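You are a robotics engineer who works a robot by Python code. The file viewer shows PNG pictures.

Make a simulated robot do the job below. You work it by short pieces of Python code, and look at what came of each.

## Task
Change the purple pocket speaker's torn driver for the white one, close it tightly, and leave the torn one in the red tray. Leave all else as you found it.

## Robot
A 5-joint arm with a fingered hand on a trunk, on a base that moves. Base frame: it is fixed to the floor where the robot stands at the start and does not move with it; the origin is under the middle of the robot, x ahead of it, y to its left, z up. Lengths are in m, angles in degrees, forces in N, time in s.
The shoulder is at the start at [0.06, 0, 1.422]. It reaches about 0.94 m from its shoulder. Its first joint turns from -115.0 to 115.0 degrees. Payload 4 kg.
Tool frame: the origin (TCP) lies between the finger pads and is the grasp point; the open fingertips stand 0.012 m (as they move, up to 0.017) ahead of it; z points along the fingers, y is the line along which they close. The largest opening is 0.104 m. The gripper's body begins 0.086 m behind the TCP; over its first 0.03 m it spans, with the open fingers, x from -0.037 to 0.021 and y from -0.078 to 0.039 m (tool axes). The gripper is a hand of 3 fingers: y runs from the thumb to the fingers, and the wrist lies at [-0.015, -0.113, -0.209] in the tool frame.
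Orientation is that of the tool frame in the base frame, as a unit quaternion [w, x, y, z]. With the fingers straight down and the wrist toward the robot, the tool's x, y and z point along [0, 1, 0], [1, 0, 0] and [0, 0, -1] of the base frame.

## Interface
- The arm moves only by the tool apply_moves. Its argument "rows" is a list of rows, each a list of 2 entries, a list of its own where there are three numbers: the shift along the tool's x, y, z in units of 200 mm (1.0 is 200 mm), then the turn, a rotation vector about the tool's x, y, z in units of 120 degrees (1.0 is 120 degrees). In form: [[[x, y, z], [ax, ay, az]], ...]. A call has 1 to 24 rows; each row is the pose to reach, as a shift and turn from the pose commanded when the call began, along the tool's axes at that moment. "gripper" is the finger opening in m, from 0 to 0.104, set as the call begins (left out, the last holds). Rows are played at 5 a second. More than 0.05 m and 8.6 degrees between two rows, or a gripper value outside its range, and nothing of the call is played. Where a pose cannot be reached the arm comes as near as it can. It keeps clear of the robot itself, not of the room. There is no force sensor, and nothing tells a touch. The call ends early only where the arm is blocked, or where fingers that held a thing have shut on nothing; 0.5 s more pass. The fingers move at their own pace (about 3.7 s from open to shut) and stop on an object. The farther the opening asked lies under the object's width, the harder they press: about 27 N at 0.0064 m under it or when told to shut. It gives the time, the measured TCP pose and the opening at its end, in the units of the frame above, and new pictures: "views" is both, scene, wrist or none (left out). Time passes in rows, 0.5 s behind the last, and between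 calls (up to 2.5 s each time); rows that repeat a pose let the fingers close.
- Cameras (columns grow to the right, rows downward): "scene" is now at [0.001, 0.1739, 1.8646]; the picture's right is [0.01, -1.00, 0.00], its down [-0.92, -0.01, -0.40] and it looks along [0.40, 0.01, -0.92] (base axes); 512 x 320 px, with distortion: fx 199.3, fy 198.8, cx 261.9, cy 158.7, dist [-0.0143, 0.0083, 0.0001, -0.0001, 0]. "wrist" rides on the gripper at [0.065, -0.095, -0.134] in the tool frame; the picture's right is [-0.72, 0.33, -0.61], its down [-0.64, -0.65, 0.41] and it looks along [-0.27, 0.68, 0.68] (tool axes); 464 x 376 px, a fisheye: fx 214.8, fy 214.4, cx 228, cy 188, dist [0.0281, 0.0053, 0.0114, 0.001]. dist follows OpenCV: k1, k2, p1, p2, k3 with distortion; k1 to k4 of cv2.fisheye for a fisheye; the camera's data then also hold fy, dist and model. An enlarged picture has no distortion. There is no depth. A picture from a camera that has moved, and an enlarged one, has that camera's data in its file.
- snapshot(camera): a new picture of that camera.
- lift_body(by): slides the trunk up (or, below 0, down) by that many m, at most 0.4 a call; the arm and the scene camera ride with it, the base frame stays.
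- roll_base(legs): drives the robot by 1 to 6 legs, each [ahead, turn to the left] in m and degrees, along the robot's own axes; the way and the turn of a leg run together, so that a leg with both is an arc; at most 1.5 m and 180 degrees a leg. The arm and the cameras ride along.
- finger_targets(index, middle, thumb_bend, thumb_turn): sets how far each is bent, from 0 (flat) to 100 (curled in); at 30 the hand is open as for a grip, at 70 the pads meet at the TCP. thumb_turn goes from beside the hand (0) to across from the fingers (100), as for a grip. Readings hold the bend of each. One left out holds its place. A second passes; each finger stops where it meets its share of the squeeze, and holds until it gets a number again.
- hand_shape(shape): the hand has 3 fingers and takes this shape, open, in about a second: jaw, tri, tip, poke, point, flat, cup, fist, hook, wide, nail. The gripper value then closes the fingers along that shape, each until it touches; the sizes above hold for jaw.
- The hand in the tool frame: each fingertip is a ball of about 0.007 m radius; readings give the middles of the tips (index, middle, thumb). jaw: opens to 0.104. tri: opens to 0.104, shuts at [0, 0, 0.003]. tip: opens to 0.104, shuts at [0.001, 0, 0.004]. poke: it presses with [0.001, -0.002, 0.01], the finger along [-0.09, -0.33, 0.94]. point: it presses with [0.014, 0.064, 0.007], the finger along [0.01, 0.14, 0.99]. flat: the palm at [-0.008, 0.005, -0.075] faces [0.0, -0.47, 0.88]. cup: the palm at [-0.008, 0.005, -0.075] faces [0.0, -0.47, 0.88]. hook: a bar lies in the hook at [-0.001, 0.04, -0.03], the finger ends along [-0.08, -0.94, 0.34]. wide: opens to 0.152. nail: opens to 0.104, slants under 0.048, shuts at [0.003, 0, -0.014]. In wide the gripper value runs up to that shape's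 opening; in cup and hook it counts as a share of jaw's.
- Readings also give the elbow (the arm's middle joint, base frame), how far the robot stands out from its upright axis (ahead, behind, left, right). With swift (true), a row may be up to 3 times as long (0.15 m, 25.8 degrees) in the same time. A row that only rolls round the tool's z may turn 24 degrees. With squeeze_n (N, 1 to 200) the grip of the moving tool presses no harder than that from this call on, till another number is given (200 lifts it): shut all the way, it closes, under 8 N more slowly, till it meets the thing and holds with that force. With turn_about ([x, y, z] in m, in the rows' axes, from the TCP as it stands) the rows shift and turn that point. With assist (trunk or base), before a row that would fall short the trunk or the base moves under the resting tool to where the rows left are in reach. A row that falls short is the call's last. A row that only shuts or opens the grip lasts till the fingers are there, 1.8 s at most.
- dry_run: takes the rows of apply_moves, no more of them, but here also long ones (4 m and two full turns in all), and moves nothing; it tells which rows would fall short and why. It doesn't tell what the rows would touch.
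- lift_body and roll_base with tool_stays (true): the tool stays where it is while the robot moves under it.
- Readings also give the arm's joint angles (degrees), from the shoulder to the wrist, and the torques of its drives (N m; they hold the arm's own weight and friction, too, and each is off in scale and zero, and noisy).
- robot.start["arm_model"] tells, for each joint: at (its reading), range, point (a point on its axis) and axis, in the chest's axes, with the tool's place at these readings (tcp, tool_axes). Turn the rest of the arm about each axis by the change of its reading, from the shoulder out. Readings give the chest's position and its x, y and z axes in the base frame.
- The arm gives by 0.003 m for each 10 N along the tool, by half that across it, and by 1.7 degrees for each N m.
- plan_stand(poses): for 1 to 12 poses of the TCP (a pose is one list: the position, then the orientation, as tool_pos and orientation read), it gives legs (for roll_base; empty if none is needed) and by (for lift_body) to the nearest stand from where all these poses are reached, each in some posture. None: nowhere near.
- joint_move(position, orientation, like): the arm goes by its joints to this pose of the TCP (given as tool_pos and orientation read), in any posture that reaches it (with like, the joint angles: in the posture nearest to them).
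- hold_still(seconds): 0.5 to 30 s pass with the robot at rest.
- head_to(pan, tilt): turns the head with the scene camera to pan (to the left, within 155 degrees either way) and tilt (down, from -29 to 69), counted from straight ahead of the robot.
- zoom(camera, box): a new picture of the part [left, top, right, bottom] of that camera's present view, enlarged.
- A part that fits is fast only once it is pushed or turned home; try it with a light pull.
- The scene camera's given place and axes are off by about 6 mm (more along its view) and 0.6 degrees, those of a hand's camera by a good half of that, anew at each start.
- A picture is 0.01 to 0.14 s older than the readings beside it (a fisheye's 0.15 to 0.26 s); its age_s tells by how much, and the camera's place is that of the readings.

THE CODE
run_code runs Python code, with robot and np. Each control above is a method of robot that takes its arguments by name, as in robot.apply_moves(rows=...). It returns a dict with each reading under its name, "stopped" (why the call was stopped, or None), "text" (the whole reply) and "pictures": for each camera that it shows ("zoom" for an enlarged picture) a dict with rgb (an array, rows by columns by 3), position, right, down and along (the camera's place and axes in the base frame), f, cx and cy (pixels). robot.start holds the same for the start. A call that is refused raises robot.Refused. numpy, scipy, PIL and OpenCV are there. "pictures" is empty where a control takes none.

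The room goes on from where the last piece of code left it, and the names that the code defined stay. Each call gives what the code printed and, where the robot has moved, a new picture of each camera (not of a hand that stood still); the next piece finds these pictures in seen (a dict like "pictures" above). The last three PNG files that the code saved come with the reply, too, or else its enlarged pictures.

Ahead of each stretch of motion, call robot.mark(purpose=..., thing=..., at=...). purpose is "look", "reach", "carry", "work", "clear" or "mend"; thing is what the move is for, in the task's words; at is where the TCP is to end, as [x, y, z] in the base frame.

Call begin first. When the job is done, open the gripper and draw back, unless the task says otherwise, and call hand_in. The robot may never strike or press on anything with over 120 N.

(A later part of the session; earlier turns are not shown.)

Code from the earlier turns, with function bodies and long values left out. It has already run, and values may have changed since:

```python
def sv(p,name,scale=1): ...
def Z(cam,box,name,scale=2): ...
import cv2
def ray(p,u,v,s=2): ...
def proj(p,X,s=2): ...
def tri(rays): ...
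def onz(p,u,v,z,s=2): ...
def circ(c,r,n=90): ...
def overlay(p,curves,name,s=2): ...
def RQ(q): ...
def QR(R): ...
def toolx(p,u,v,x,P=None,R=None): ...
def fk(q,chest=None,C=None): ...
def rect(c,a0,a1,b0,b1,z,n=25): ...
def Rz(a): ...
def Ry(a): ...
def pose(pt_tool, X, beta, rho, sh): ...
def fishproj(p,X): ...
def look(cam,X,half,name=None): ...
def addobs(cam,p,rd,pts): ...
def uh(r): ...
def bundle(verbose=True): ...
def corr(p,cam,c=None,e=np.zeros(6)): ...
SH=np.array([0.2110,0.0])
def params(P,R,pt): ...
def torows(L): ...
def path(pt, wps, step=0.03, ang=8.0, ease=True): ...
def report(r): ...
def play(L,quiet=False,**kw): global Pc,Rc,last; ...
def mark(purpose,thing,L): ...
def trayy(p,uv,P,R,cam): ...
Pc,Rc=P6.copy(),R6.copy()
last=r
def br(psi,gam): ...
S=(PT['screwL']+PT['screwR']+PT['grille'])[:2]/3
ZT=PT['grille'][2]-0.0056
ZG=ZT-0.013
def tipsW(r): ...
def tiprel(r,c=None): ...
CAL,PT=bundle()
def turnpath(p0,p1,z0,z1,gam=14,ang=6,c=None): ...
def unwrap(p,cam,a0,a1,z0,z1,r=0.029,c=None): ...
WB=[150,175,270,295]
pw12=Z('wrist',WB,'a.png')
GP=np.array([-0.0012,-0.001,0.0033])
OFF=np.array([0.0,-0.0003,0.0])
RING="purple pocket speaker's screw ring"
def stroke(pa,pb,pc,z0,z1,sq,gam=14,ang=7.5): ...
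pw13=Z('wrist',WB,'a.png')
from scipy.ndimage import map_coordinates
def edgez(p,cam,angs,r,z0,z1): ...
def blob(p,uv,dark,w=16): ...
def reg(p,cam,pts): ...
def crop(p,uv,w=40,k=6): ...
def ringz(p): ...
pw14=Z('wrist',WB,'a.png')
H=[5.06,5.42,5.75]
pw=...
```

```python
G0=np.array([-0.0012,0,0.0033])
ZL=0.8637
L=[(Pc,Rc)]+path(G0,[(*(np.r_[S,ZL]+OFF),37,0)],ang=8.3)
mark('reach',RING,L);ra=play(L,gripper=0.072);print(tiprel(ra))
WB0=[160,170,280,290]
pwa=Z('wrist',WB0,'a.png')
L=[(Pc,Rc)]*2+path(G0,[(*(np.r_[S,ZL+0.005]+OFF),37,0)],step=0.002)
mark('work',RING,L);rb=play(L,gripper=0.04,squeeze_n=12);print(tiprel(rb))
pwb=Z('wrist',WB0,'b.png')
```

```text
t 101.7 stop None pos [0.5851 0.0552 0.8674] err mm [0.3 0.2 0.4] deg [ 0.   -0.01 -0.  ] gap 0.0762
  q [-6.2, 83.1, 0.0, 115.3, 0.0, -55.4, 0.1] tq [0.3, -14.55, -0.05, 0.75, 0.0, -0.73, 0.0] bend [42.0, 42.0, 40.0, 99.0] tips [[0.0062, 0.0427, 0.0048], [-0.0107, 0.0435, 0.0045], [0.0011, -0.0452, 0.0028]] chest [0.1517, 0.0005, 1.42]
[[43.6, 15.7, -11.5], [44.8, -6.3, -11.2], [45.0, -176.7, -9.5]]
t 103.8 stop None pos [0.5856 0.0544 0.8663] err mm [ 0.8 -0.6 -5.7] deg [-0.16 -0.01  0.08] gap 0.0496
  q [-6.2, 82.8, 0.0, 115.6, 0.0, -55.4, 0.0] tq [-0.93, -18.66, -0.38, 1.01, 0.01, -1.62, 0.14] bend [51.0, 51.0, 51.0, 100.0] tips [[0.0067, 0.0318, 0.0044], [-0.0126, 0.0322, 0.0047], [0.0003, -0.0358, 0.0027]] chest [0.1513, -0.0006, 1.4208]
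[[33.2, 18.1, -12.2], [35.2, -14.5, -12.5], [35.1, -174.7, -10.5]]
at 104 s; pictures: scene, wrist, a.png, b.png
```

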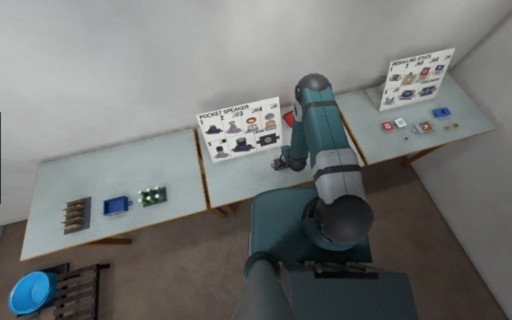

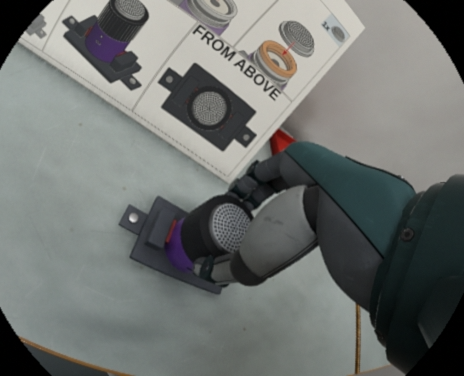

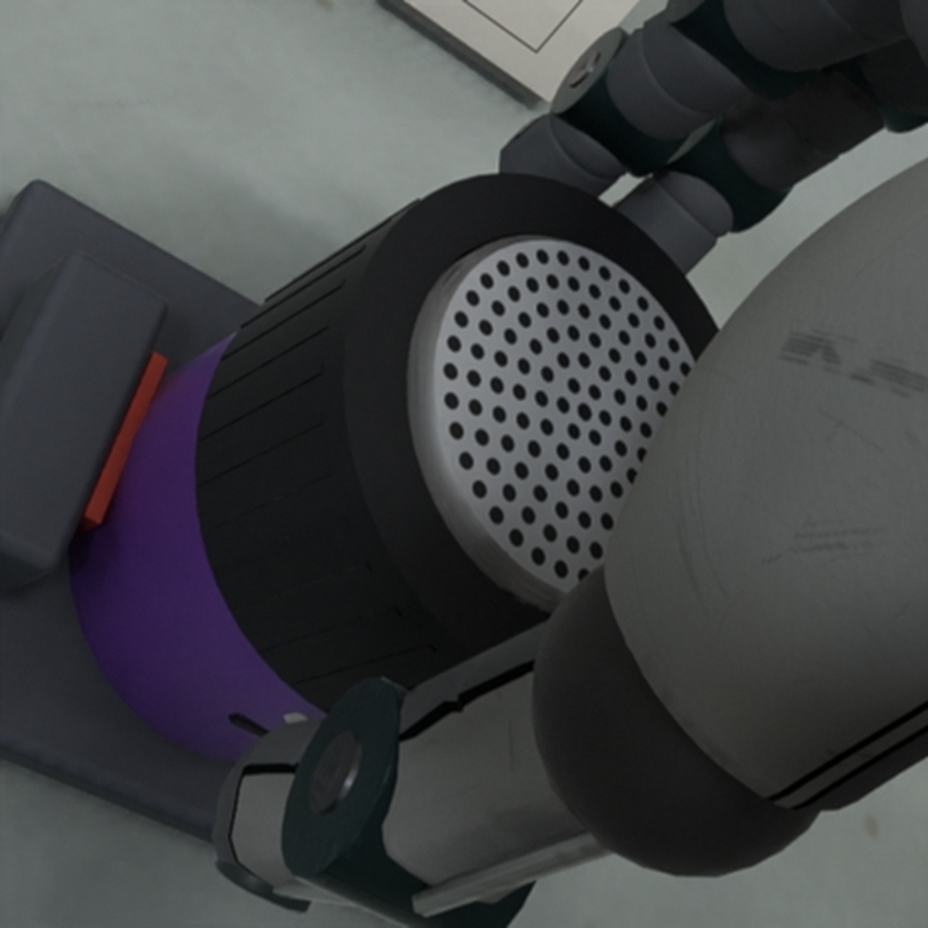

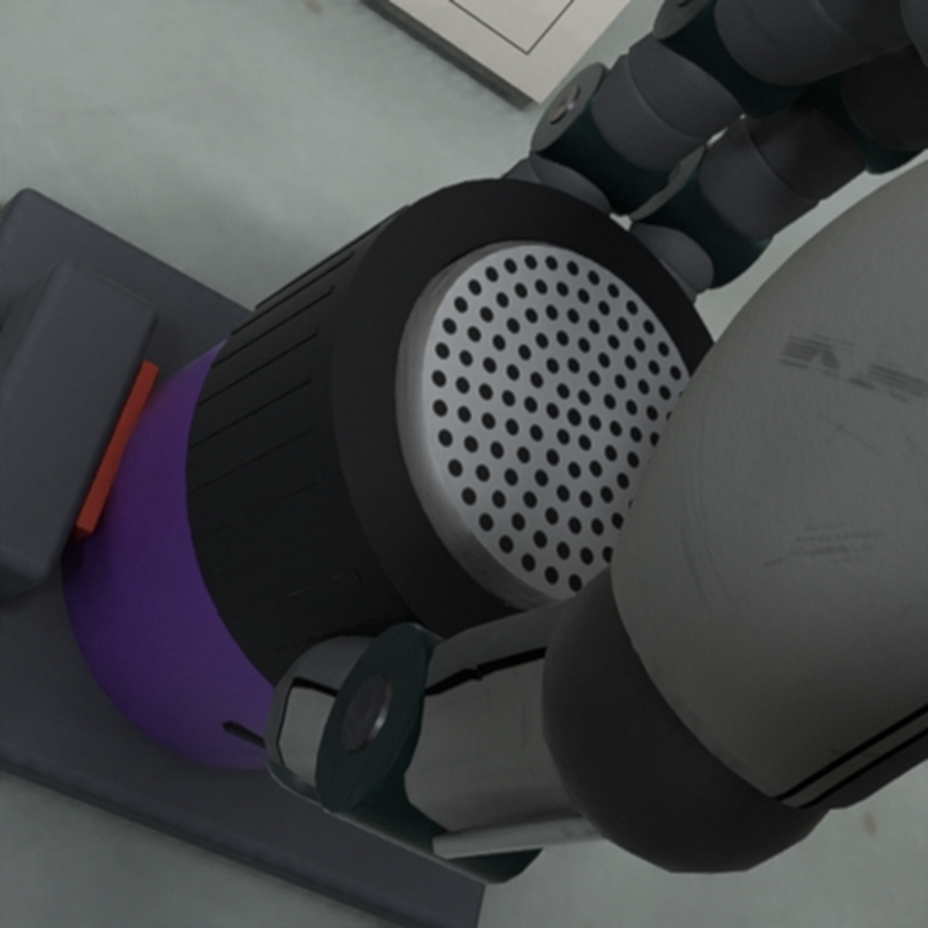

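```python
PWS=[pw12,pw13,pw14,pw]
dz=0.0024
L=path(G0,[(*(np.r_[S,ZL]+OFF),37,0)],step=0.006,ease=False)
mark('reach',RING,L);play(L,quiet=True)
L=[(Pc,Rc)]+path(GP,[(*(np.r_[S,ZG+dz]+OFF),*br(-38,14))],ang=8.3)
mark('reach',RING,L);play(L,quiet=True,gripper=0.072)
L=[(Pc,Rc)]*2+turnpath(-38,36,ZG+dz,ZG+dz+0.0022,ang=7.5)
mark('work',RING,L);r=play(L,gripper=0.04,squeeze_n=16);print(tiprel(r))
pw=Z('wrist',WB,'a.png');PWS.append(pw);H.append(ringz(pw));print(H)
print([ringz(robot.zoom(camera='wrist',box=WB)['pictures']['zoom']) for i in range(3)])
```

```text
t 111.4 stop None pos [0.5838 0.0585 0.8664] err mm [-0.5  1.9 -1.6] deg [ 0.28 -0.14 -0.03] gap 0.0515
  q [-11.2, 80.1, 0.0, 113.9, 0.0, -44.2, -45.3] tq [-3.22, -16.78, -0.19, -0.74, -0.01, -1.02, 0.04] bend [51.0, 52.0, 49.0, 100.0] tips [[0.0057, 0.0315, 0.0045], [-0.0113, 0.0313, 0.0032], [0.0007, -0.0372, 0.0026]] chest [0.1515, -0.0005, 1.4202]
[[32.4, 60.2, -21.2], [34.0, 33.5, -14.0], [34.5, -139.0, -1.5]]
[5.06, 5.42, 5.75, 6.02, 6.5, 6.8, 7.08, 7.33, 7.36, 7.34]
[7.34, 7.35, 7.34]
at 111 s; pictures: scene, wrist, a.png
```

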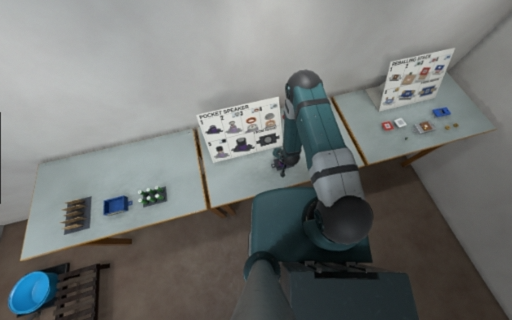

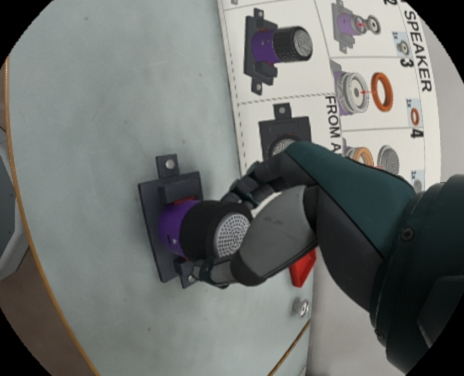

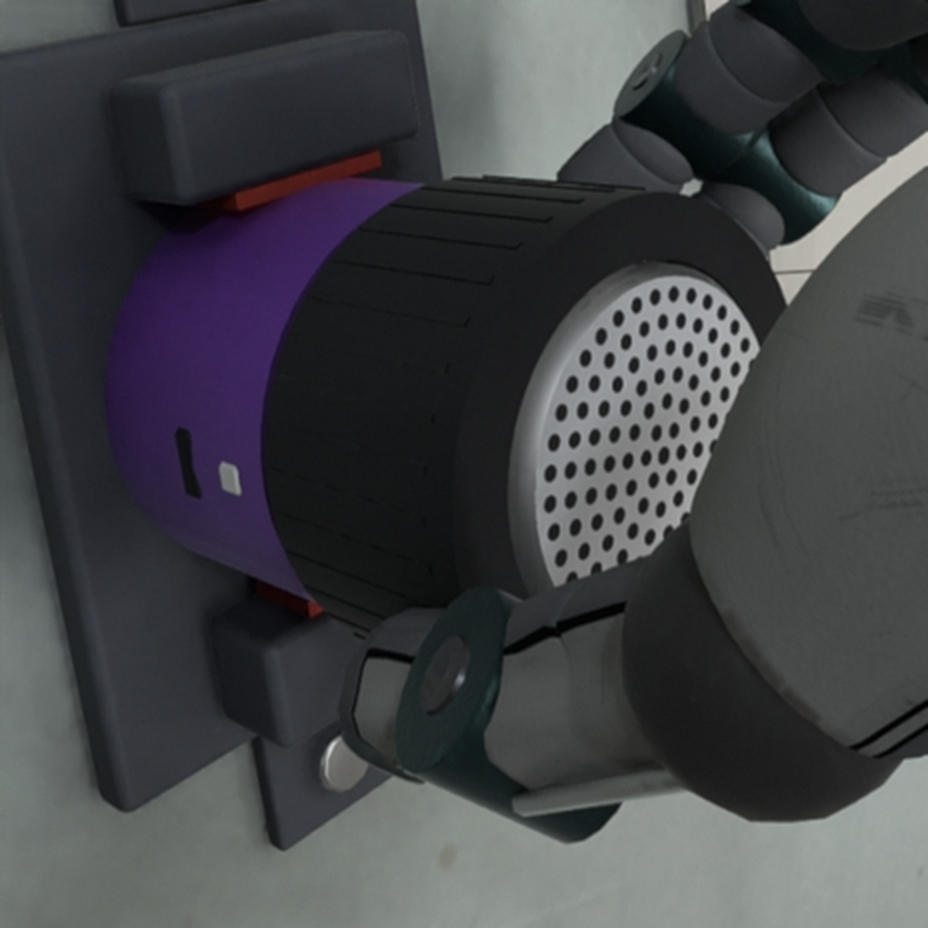

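```python
def hole(p,uv,w=5):
    im=np.asarray(p['rgb']).astype(float).mean(2);c=np.array(uv,float)/2
    g=cv2.GaussianBlur(im,(0,0),1.5);u,v=np.round(c).astype(int)
    sub=g[v-w:v+w+1,u-w:u+w+1];j,i=np.unravel_index(np.argmin(sub),sub.shape);u+=i-w;v+=j-w
    sub=im[v-5:v+6,u-4:u+5];wt=np.clip(np.percentile(sub,80)-10-sub,0,None);J,I=np.mgrid[-5:6,-4:5]
    return (np.array([u+(wt*I).sum()/wt.sum(),v+(wt*J).sum()/wt.sum()])+0.5)*2-0.5
def ringtop(p,dbg=False):
    q=corr(p,'wrist');pts={'led':blob(p,proj(q,PT['led'])[0],False,22),'port':blob(p,proj(q,PT['port'])[0],True,28)}
    q,s=reg(p,'wrist',pts);g0=proj(q,PT['grille'])[0];pts['grille']=hole(p,g0);q,s=reg(p,'wrist',pts)
    im=np.asarray(p['rgb']).astype(float).mean(2);zs=np.arange(0.871,0.883,0.00002);out=[]
    a0=np.arctan2(q['position'][1]-S[1],q['position'][0]-S[0])
    for a in a0+np.radians(np.r_[-20:21:2.]):
        uv=proj(q,np.c_[np.full(len(zs),S[0]+0.0222*np.cos(a)),np.full(len(zs),S[1]+0.0222*np.sin(a)),zs],1)
        v=map_coordinates(im,[uv[:,1],uv[:,0]],order=1);out.append(zs[np.min(np.nonzero(v>v[:60].mean()*1.5+3))])
    if dbg: print(g0,pts['grille'],s.cost)
    return round((float(np.mean(out))-ZT)*1000,2)
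H2=[ringtop(p,True) for p in PWS];print(H2)
```

```text
[672.1372 464.8076] [663.1769 472.3316] 19.855705705730152
[664.2252 459.2831] [667.6027 453.272 ] 9.263986968305254
[669.1539 465.6665] [670.9685 458.5128] 11.69023880427271
[643.2879 455.1787] [647.0214 452.5996] 4.563262855623455
[659.6951 460.3356] [663.37   455.2289] 7.152568329432899
[np.float64(0.85), np.float64(1.6), np.float64(1.72), np.float64(3.71), np.float64(4.2)]
at 111 s; pictures: none, as the robot has not moved
```

```python
def prot(p):
    im=np.asarray(p['rgb']).astype(float).mean(2);g=cv2.GaussianBlur(im,(0,0),1.2);bg=cv2.morphologyEx(g,cv2.MORPH_CLOSE,np.ones((13,13)))
    m=((bg-g>0.45*bg)&(bg>70)).astype(np.uint8);n,lab,stt,cen=cv2.connectedComponentsWithStats(m)
    c=np.array([cen[i] for i in range(1,n) if 15<stt[i,4]<90 and 240<cen[i,0]<340 and 210<cen[i,1]<262])
    h=hole(p,c[np.argmin(c[:,0])]*2,2);h=(h+0.5)/2-0.5
    us=np.arange(-40,-5,0.02);v=np.mean([map_coordinates(im,[np.full(len(us),h[1]+k),h[0]+us],order=1) for k in range(-3,4)],0)
    return round(float(-us[np.min(np.nonzero(v>v[:100].mean()*1.5+3))])/3.0,2)
H3=[prot(p) for p in PWS];print(H3)
ns=10
for i in range(4):
    dz=(ns-1)*0.00035
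    r=stroke(36,-38,36,ZG+dz,ZG+dz+0.0022,12);ns+=1
    pw=Z('wrist',WB,'a.png');PWS.append(pw);H3.append(prot(pw));print(ns,H3)
    if abs(H3[-2]-H3[-1]-0.35)>0.2: break
```

```text
[10.18, 9.55, 8.68, 7.31, 7.01]
t 119.7 stop None pos [0.5842 0.0581 0.87  ] err mm [-0.1  1.5  1.3] deg [ 0.38 -0.32 -0.2 ] gap 0.0522
  q [-11.2, 79.9, 0.0, 114.3, 0.0, -44.5, -45.1] tq [-3.39, -15.05, -0.22, 1.07, 0.01, -0.32, 0.11] bend [51.0, 51.0, 49.0, 100.0] tips [[0.006, 0.0322, 0.0035], [-0.0111, 0.0324, 0.0041], [0.0008, -0.0371, 0.0036]] chest [0.1514, -0.001, 1.4204]
[[33.3, 59.8, -16.9], [35.0, 32.5, -11.4], [34.6, -137.8, 1.0]]
11 [10.18, 9.55, 8.68, 7.31, 7.01, 6.62]
t 127.9 stop None pos [0.5851 0.0596 0.869 ] err mm [ 0.8  3.  -0.1] deg [ 0.09 -0.25  0.25] gap 0.0527
  q [-11.2, 79.9, 0.0, 114.3, 0.0, -44.5, -45.5] tq [-3.11, -15.83, -0.25, -0.1, -0.01, -0.69, 0.02] bend [51.0, 52.0, 49.0, 100.0] tips [[0.005, 0.033, 0.0033], [-0.0106, 0.031, 0.0025], [0.0011, -0.0372, 0.0028]] chest [0.1508, 0.0, 1.4199]
[[35.7, 58.4, -17.7], [35.4, 35.4, -10.9], [32.9, -139.2, 0.8]]
12 [10.18, 9.55, 8.68, 7.31, 7.01, 6.62, 6.36]
t 136.1 stop None pos [0.5841 0.0569 0.8692] err mm [-0.2  0.3 -0.2] deg [ 0.05 -0.36  0.27] gap 0.0522
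  q [-11.1, 79.8, 0.0, 114.3, 0.0, -44.5, -45.6] tq [-1.96, -15.36, -0.3, 0.68, 0.0, -0.59, -0.01] bend [51.0, 51.0, 50.0, 100.0] tips [[0.0063, 0.0322, 0.0032], [-0.0124, 0.0315, 0.0038], [0.0011, -0.0373, 0.0029]] chest [0.1512, -0.0016, 1.4202]
[[32.3, 59.9, -17.7], [34.0, 29.2, -11.3], [35.6, -136.9, 1.0]]
13 [10.18, 9.55, 8.68, 7.31, 7.01, 6.62, 6.36, 5.98]
t 144.2 stop None pos [0.5837 0.0582 0.87  ] err mm [-0.6  1.6  0.2] deg [ 0.12 -0.18  0.08] gap 0.0523
  q [-11.1, 79.5, 0.0, 114.5, 0.0, -44.1, -45.5] tq [1.99, -15.19, -0.27, -0.04, -0.02, -0.71, -0.15] bend [50.0, 51.0, 50.0, 100.0] tips [[0.0061, 0.0332, 0.004], [-0.011, 0.0324, 0.0031], [-0.001, -0.0359, 0.0034]] chest [0.1503, 0.0002, 1.4206]
[[33.9, 60.4, -17.8], [34.8, 34.1, -10.7], [33.4, -135.7, 1.8]]
14 [10.18, 9.55, 8.68, 7.31, 7.01, 6.62, 6.36, 5.98, 3.53]
at 144 s; pictures: scene, wrist, a.png
```

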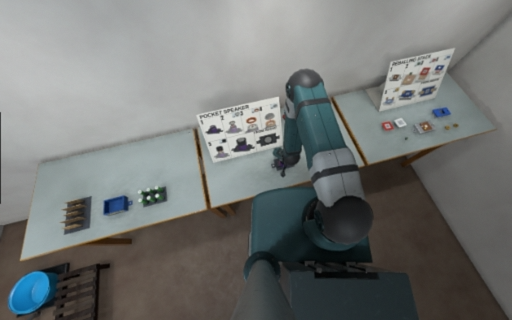

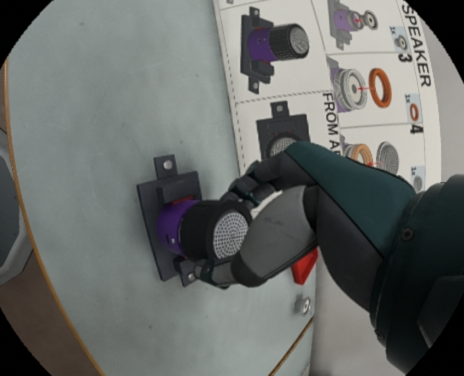

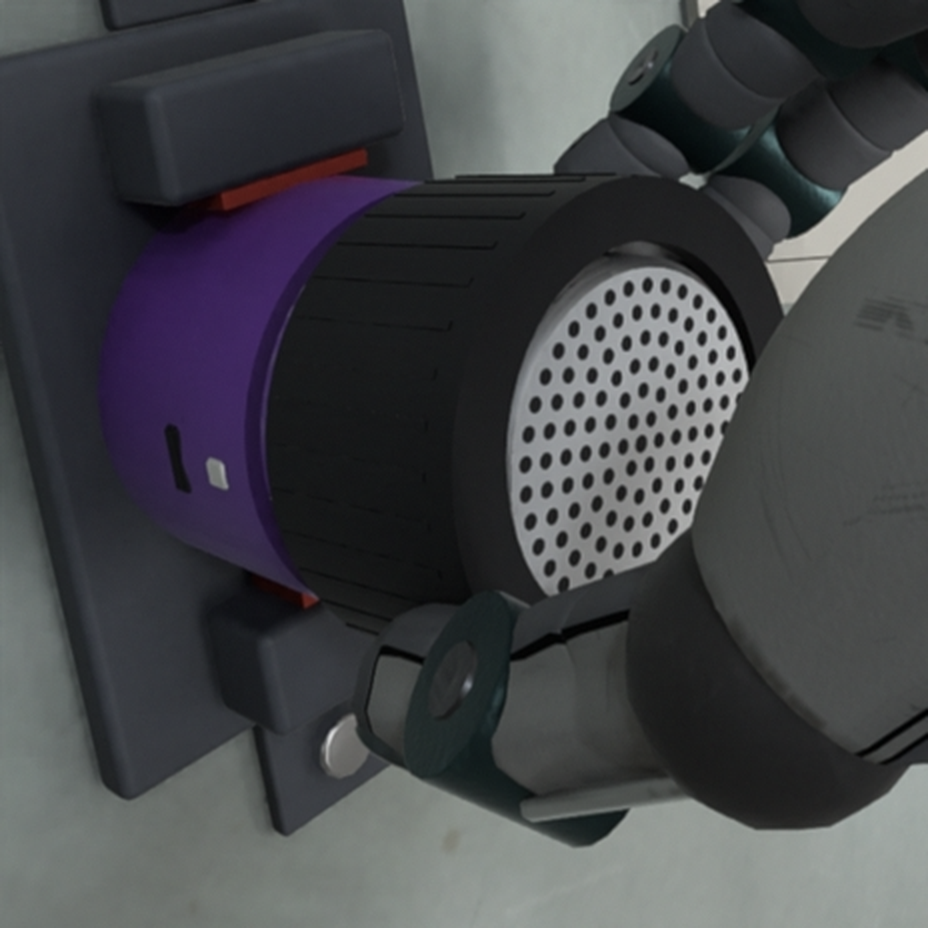

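```python
ZL=0.8665
L=[(Pc,Rc)]+path(G0,[(*(np.r_[S,ZL]+OFF),37,0)],ang=8.3)
mark('reach',RING,L);ra=play(L,gripper=0.072);print(tiprel(ra))
pwa=Z('wrist',WB0,'a.png')
L=[(Pc,Rc)]*2+path(G0,[(*(np.r_[S,ZL+0.005]+OFF),37,0)],step=0.002)
mark('carry',RING,L);rb=play(L,gripper=0.04,squeeze_n=8);print(tiprel(rb))
pwb=Z('wrist',WB0,'b.png')
```

```text
t 147.1 stop None pos [0.5857 0.0552 0.8705] err mm [0.9 0.2 0.7] deg [-0.16 -0.01  0.16] gap 0.0719
  q [-6.2, 82.5, 0.0, 115.8, 0.0, -55.3, -0.2] tq [0.24, -15.05, -0.11, 1.39, -0.03, -0.66, 0.06] bend [42.0, 42.0, 43.0, 99.0] tips [[0.0061, 0.0425, 0.0035], [-0.0107, 0.0431, 0.0036], [0.0006, -0.0431, 0.0036]] chest [0.1508, 0.0, 1.4206]
[[44.0, 15.5, -7.1], [45.0, -6.2, -7.2], [42.2, -175.9, -7.2]]
t 149.0 stop None pos [0.5866 0.0539 0.874 ] err mm [ 1.8 -1.1 -0.8] deg [-0.16 -0.01  0.16] gap 0.0521
  q [-6.2, 81.7, 0.0, 116.5, 0.0, -55.2, -0.1] tq [-0.34, -14.97, -0.12, 1.13, 0.01, -0.68, 0.04] bend [50.0, 50.0, 50.0, 100.0] tips [[0.0056, 0.0337, 0.0041], [-0.0109, 0.0323, 0.0046], [-0.0009, -0.034, 0.003]] chest [0.1508, -0.0001, 1.4206]
[[35.7, 14.6, -4.2], [35.8, -12.2, -4.7], [32.4, -171.5, -3.1]]
at 149 s; pictures: scene, wrist, a.png, b.png
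```

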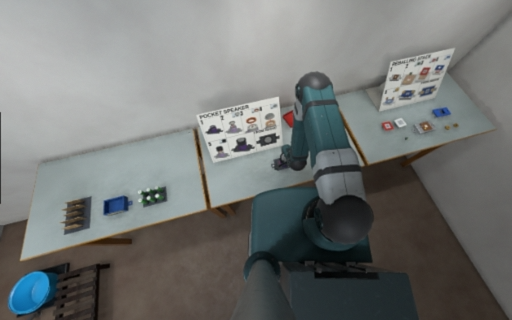

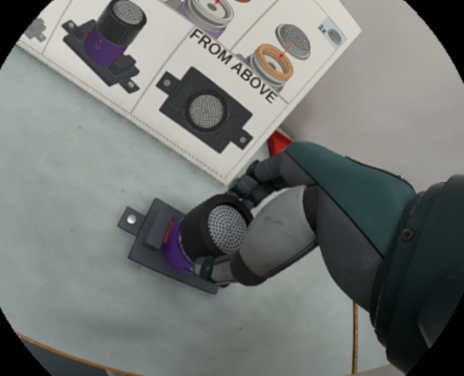

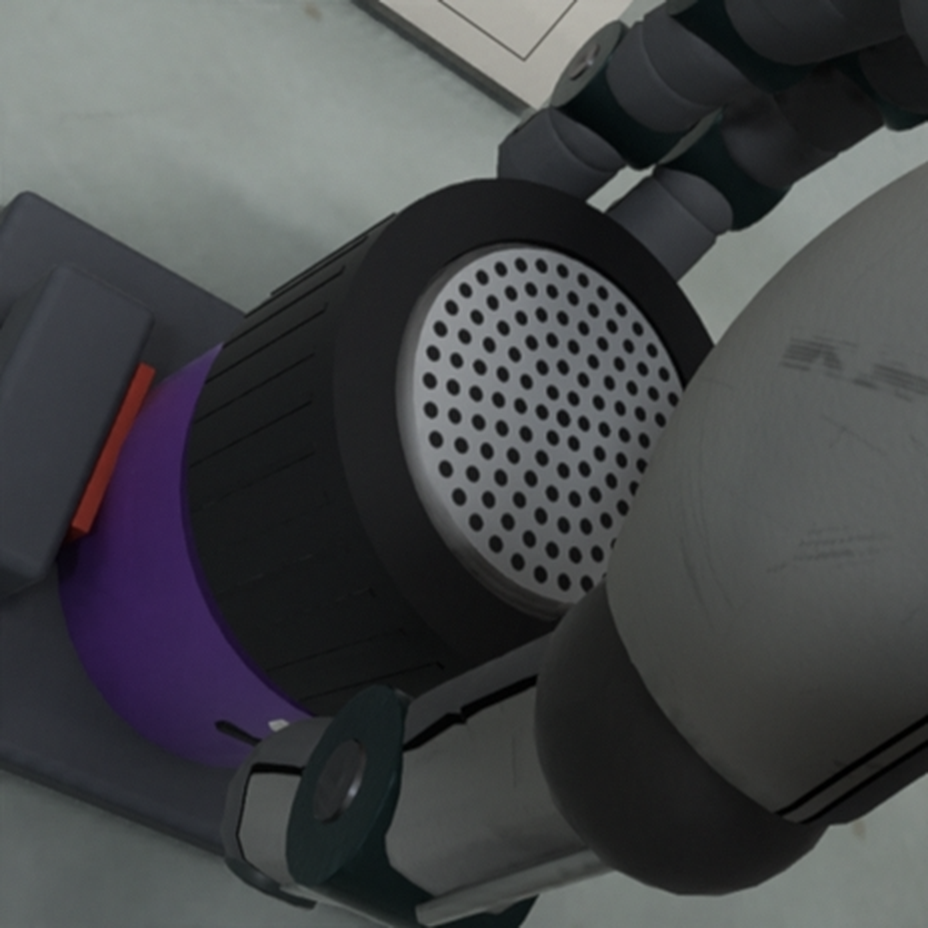

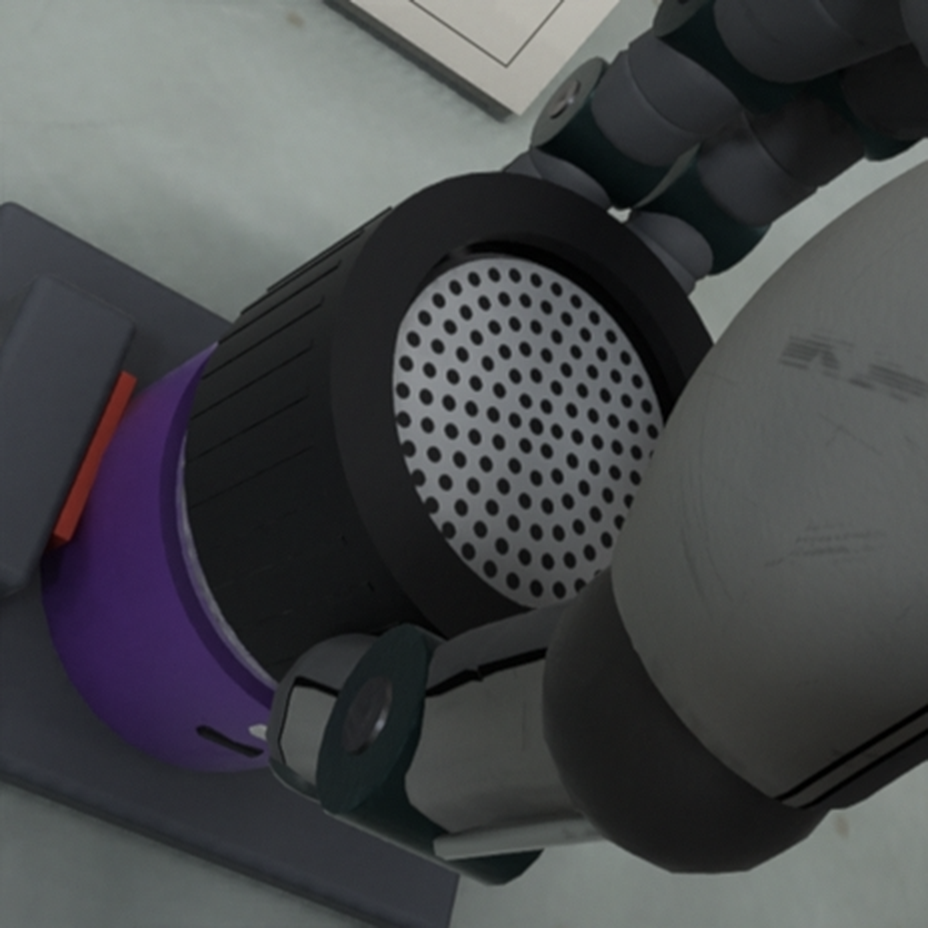

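```python
PR=np.array([0.535,0.195]);ZTAB=0.7997
So=S+OFF[:2]
L=path(G0,[(*So,0.905,37,0,0.007),(*So,0.915,37,0,0.01),(*(So+0.2*(PR-So)),0.922,37,0,0.02),(*(So+0.6*(PR-So)),0.91,37,0,0.028),(*(So+0.93*(PR-So)),0.875,37,0,0.028),(*PR,0.845,37,0,0.02),(*PR,0.8235,37,0,0.008)])
mark('carry',RING,L);r=play(L)
ps15=look('scene',[*S,0.86],0.05,'a.png');pw15=look('wrist',[*S,0.855],0.05,'b.png');pw15b=Z('wrist',WB0,'c.png');r15=r
```

```text
t 152.8 stop None pos [0.5338 0.1949 0.8259] err mm [-0.6 -1.2 -0.9] deg [-0.25  0.01  0.14] gap 0.0521
  q [-29.0, 89.9, 0.0, 108.2, 0.0, -54.9, -0.3] tq [-0.26, -15.22, -0.47, 1.24, -0.01, -0.71, 0.02] bend [50.0, 50.0, 50.0, 100.0] tips [[0.0056, 0.0337, 0.0041], [-0.0109, 0.0323, 0.0046], [-0.0009, -0.034, 0.003]] chest [0.1508, -0.0001, 1.4206]
at 153 s; pictures: scene, wrist, a.png, b.png, c.png
```

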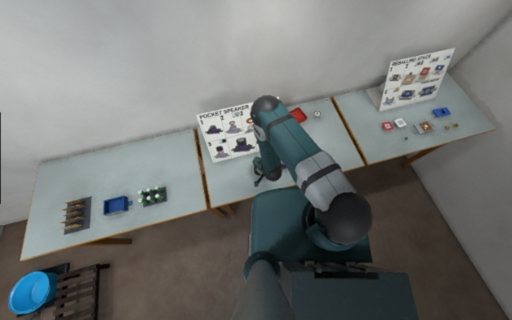

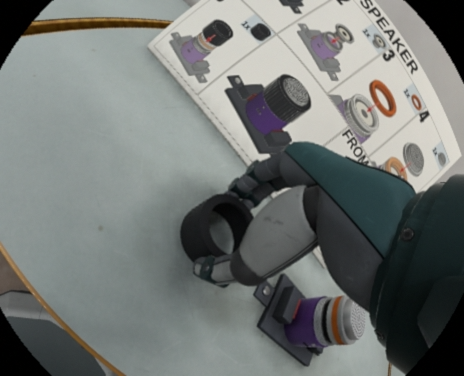

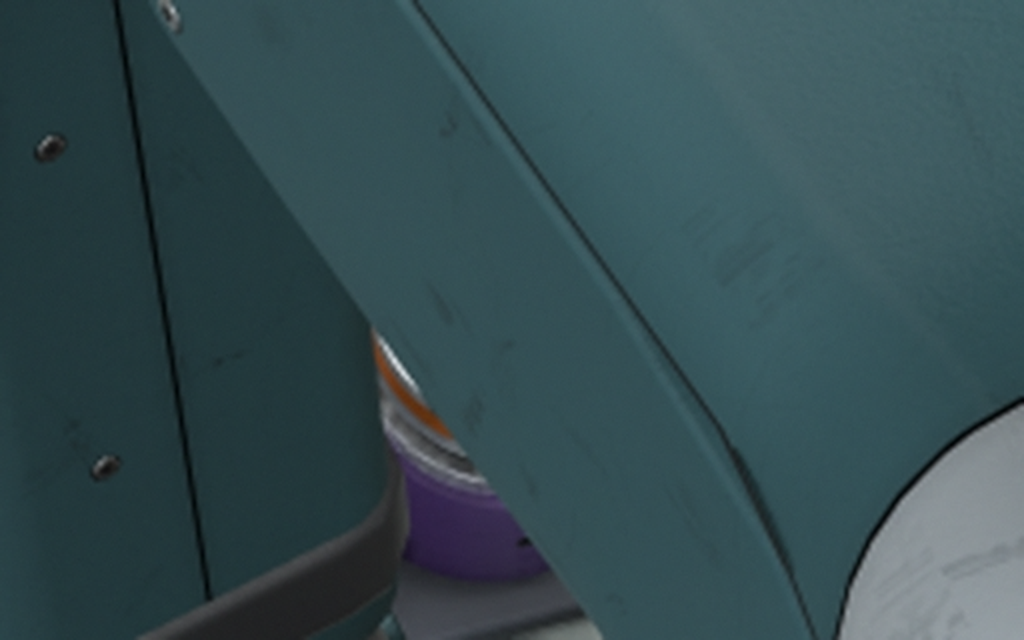

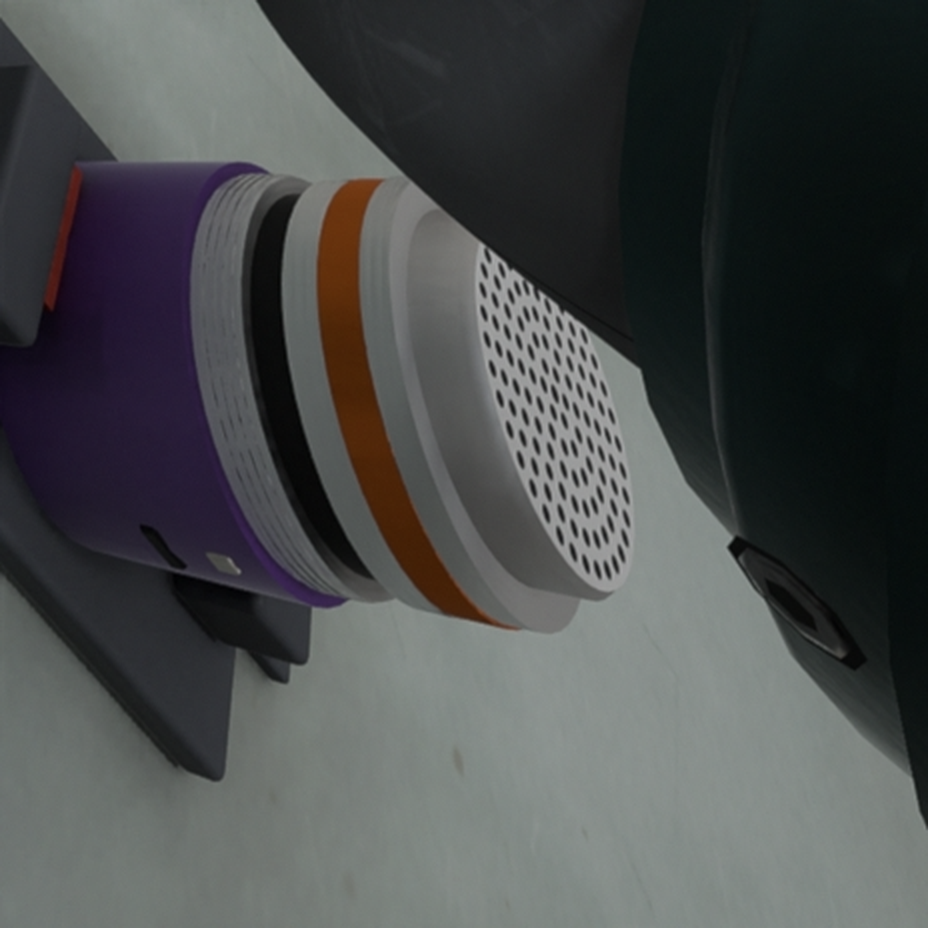

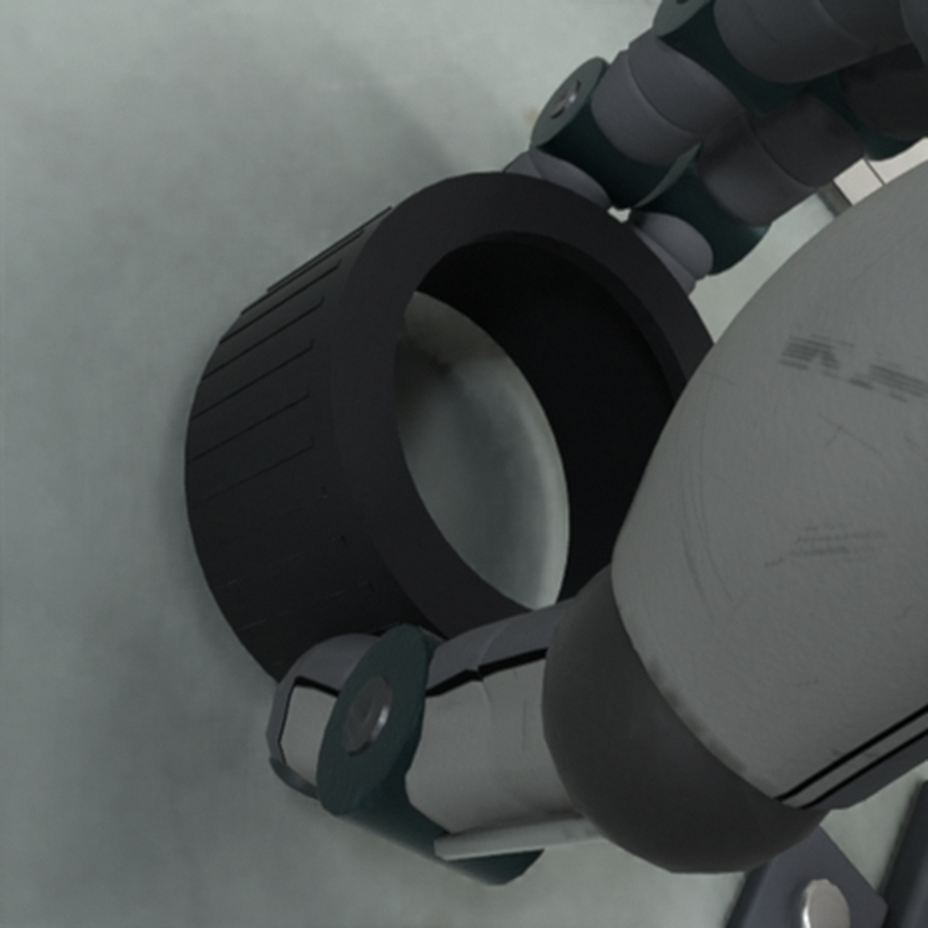

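```python
L=path(G0,[(*PR,0.8180,37,0,0.003)])
mark('carry',RING,L);r=play(L)
q15,s=reg(pw15,'wrist',{'led':(223,563),'port':(164,546),'grille':(553,425)});print(s.cost,s.x,proj(corr(pw15,'wrist'),PT['grille']))
def layers(q,p,r,a):
    zs=np.arange(0.84,0.882,0.0005);im=np.asarray(p['rgb']).astype(float)
    uv=proj(q,np.c_[np.full(len(zs),S[0]+r*np.cos(a)),np.full(len(zs),S[1]+r*np.sin(a)),zs],1)
    for z,(u,v) in zip(zs,uv): print(round(z,4),im[int(round(v)),int(round(u))].astype(int),end=' | ')
a0=np.arctan2(q15['position'][1]-S[1],q15['position'][0]-S[0])
layers(q15,pw15,0.025,a0)
overlay(q15,[circ([*S,z],0.025,60) for z in (0.845,0.8515,0.8575,0.862,0.867,0.8705)]+[circ([*S,0.8796],0.0203)],'a.png')
```

```text
t 153.8 stop None pos [0.5343 0.196  0.8218] err mm [-0.1 -0.1  0.5] deg [-0.25  0.01  0.14] gap 0.0521
  q [-29.0, 90.6, 0.0, 107.4, 0.0, -54.8, -0.2] tq [-0.07, -14.64, -0.31, 0.88, 0.02, -0.68, 0.03] bend [50.0, 50.0, 50.0, 100.0] tips [[0.0056, 0.0337, 0.0041], [-0.0109, 0.0323, 0.0046], [-0.0009, -0.034, 0.003]] chest [0.1508, 0.0, 1.4206]
155.44293816568458 [-0.0012  0.0041  0.0021 -0.0112 -0.0116 -0.0148] [[552.8464 395.647 ]]
0.84 [39 29 55] | 0.8405 [39 28 55] | 0.841 [42 29 58] | 0.8415 [40 28 58] | 0.842 [37 27 52] | 0.8425 [84 82 93] | 0.843 [82 82 91] | 0.8435 [81 83 88] | 0.844 [81 83 88] | 0.8445 [74 75 80] | 0.845 [85 86 91] | 0.8455 [85 86 89] | 0.846 [82 83 86] | 0.8465 [85 87 89] | 0.847 [85 87 90] | 0.8475 [87 88 91] | 0.848 [87 89 91] | 0.8485 [87 89 91] | 0.849 [90 93 94] | 0.8495 [89 92 93] | 0.85 [92 95 96] | 0.8505 [60 61 62] | 0.851 [34 35 37] | 0.8515 [33 33 34] | 0.852 [ 9 10 10] | 0.8525 [8 9 9] | 0.853 [9 9 9] | 0.8535 [ 9 10  9] | 0.854 [ 9 10  9] | 0.8545 [11 11 11] | 0.855 [10 10 10] | 0.8555 [10 11 11] | 0.856 [10 11 10] |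 0.8565 [15 16 16] | 0.857 [ 96 100  99] | 0.8575 [92 98 96] | 0.858 [92 98 95] | 0.8585 [90 95 93] | 0.859 [91 96 94] | 0.8595 [90 94 93] | 0.86 [91 96 95] | 0.8605 [91 96 95] | 0.861 [89 94 93] | 0.8615 [94 95 93] | 0.862 [74 54 42] | 0.8625 [72 35 11] | 0.863 [73 35  7] | 0.8635 [74 36  7] | 0.864 [75 36  9] | 0.8645 [73 34  7] | 0.865 [73 35  7] | 0.8655 [74 36  7] | 0.866 [73 36  8] | 0.8665 [72 35  7] | 0.867 [72 34  6] | 0.8675 [69 33 10] | 0.868 [91 75 66] | 0.8685 [98 95 91] | 0.869 [88 92 90] | 0.8695 [87 92 91] | 0.87 [88 93 91] | 0.8705 [88 92 90] | 0.871 [87 92 90] | 0.8715 [86 91 89] | 0.872 [86 90 89] | 0.8725 [102 104 104] | 0.873 [103 104 105] | 0.8735 [105 106 106] | 0.874 [103 104 105] | 0.8745 [82 82 82] | 0.875 [83 84 83] | 0.8755 [83 84 83] | 0.876 [84 85 84] | 0.8765 [82 84 82] | 0.877 [85 86 85] | 0.8775 [84 85 85] | 0.878 [85 86 85] | 0.8785 [87 88 87] | 0.879 [87 89 88] | 0.8795 [88 90 89] | 0.88 [90 91 91] | 0.8805 [89 91 91] | 0.881 [94 96 95] | 0.8815 [102 105 105] | 0.882 [113 117 117] |
at 154 s; pictures: scene, wrist, a.png
```

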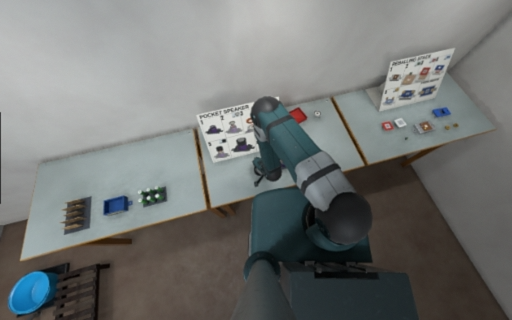

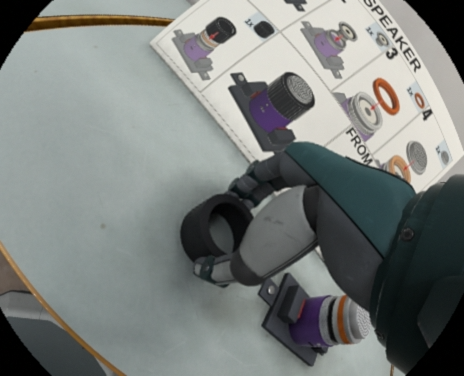

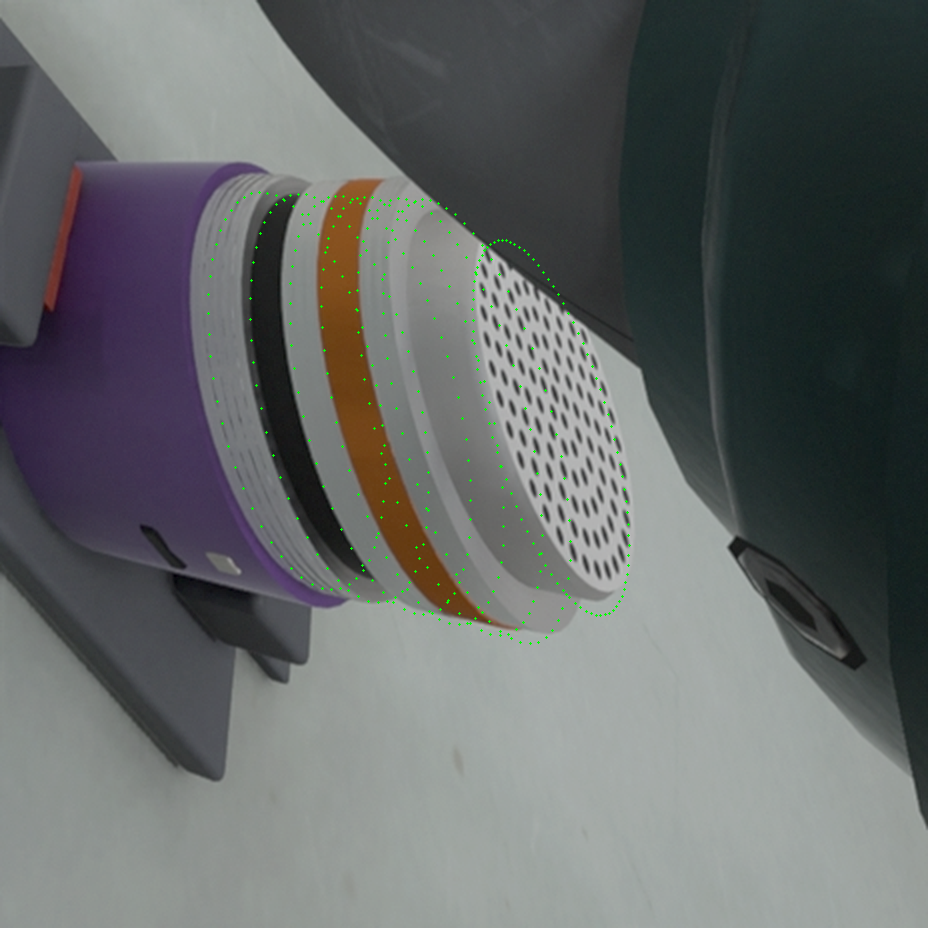

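```python
L=[pose(G0,[*PR,0.8174],37,0,SH)]
play(L,quiet=True);RINGPOSE=(Pc.copy(),Rc.copy());report(last)
GG="speaker's grille and orange gasket"
L=[(Pc,Rc)]+path(G0,[(*PR,0.85,37,0,0.018),(*(So+0.85*(PR-So)),0.885,37,0,0.03),(*(So+0.5*(PR-So)),0.912,37,0,0.03),(*(So+0.12*(PR-So)),0.912,37,0,0.025),(*So,0.897,37,0,0.015),(*So,0.8672,37,0,0.009)])
robot.mark(purpose='clear',thing=RING,at=[float(PR[0]),float(PR[1]),0.853])
play(L[:1],gripper=0.072,quiet=True);pwR=Z('wrist',WB0,'c.png');rR=last
mark('reach',GG,L);r16=play(L[1:]);print(tiprel(r16))
pw16=Z('wrist',WB0,'a.png')
overlay(corr(pw16,'wrist'),[circ([*S,z],0.0253,60) for z in (0.8505,0.8618,0.8675)]+[circ([*S,0.8796],0.0203)],'b.png')
```

```text
t 154.3 stop None pos [0.535  0.1951 0.8204] err mm [ 0.6 -1.  -0.3] deg [-0.25  0.01  0.14] gap 0.0521
  q [-29.0, 90.7, 0.0, 107.2, 0.0, -54.8, -0.2] tq [-0.17, -14.83, -0.19, 1.36, -0.01, -0.62, 0.01] bend [50.0, 50.0, 50.0, 100.0] tips [[0.0056, 0.0337, 0.0041], [-0.0109, 0.0323, 0.0046], [-0.0009, -0.034, 0.003]] chest [0.1507, -0.0001, 1.4206]
t 158.5 stop None pos [0.5868 0.0548 0.8696] err mm [ 2.  -0.2 -0.9] deg [ 0.   -0.01 -0.08] gap 0.0731
  q [-6.1, 82.5, 0.0, 115.9, 0.0, -55.3, 0.0] tq [-0.7, -15.39, -0.28, 1.27, 0.01, -0.7, 0.06] bend [42.0, 42.0, 42.0, 99.0] tips [[0.0062, 0.0436, 0.0045], [-0.0113, 0.0421, 0.0043], [0.0001, -0.0432, 0.003]] chest [0.1508, -0.0002, 1.4206]
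[[46.0, 14.4, -9.0], [45.3, -7.8, -8.8], [41.3, -174.8, -7.5]]
at 158 s; pictures: scene, wrist, c.png, a.png, b.png
```

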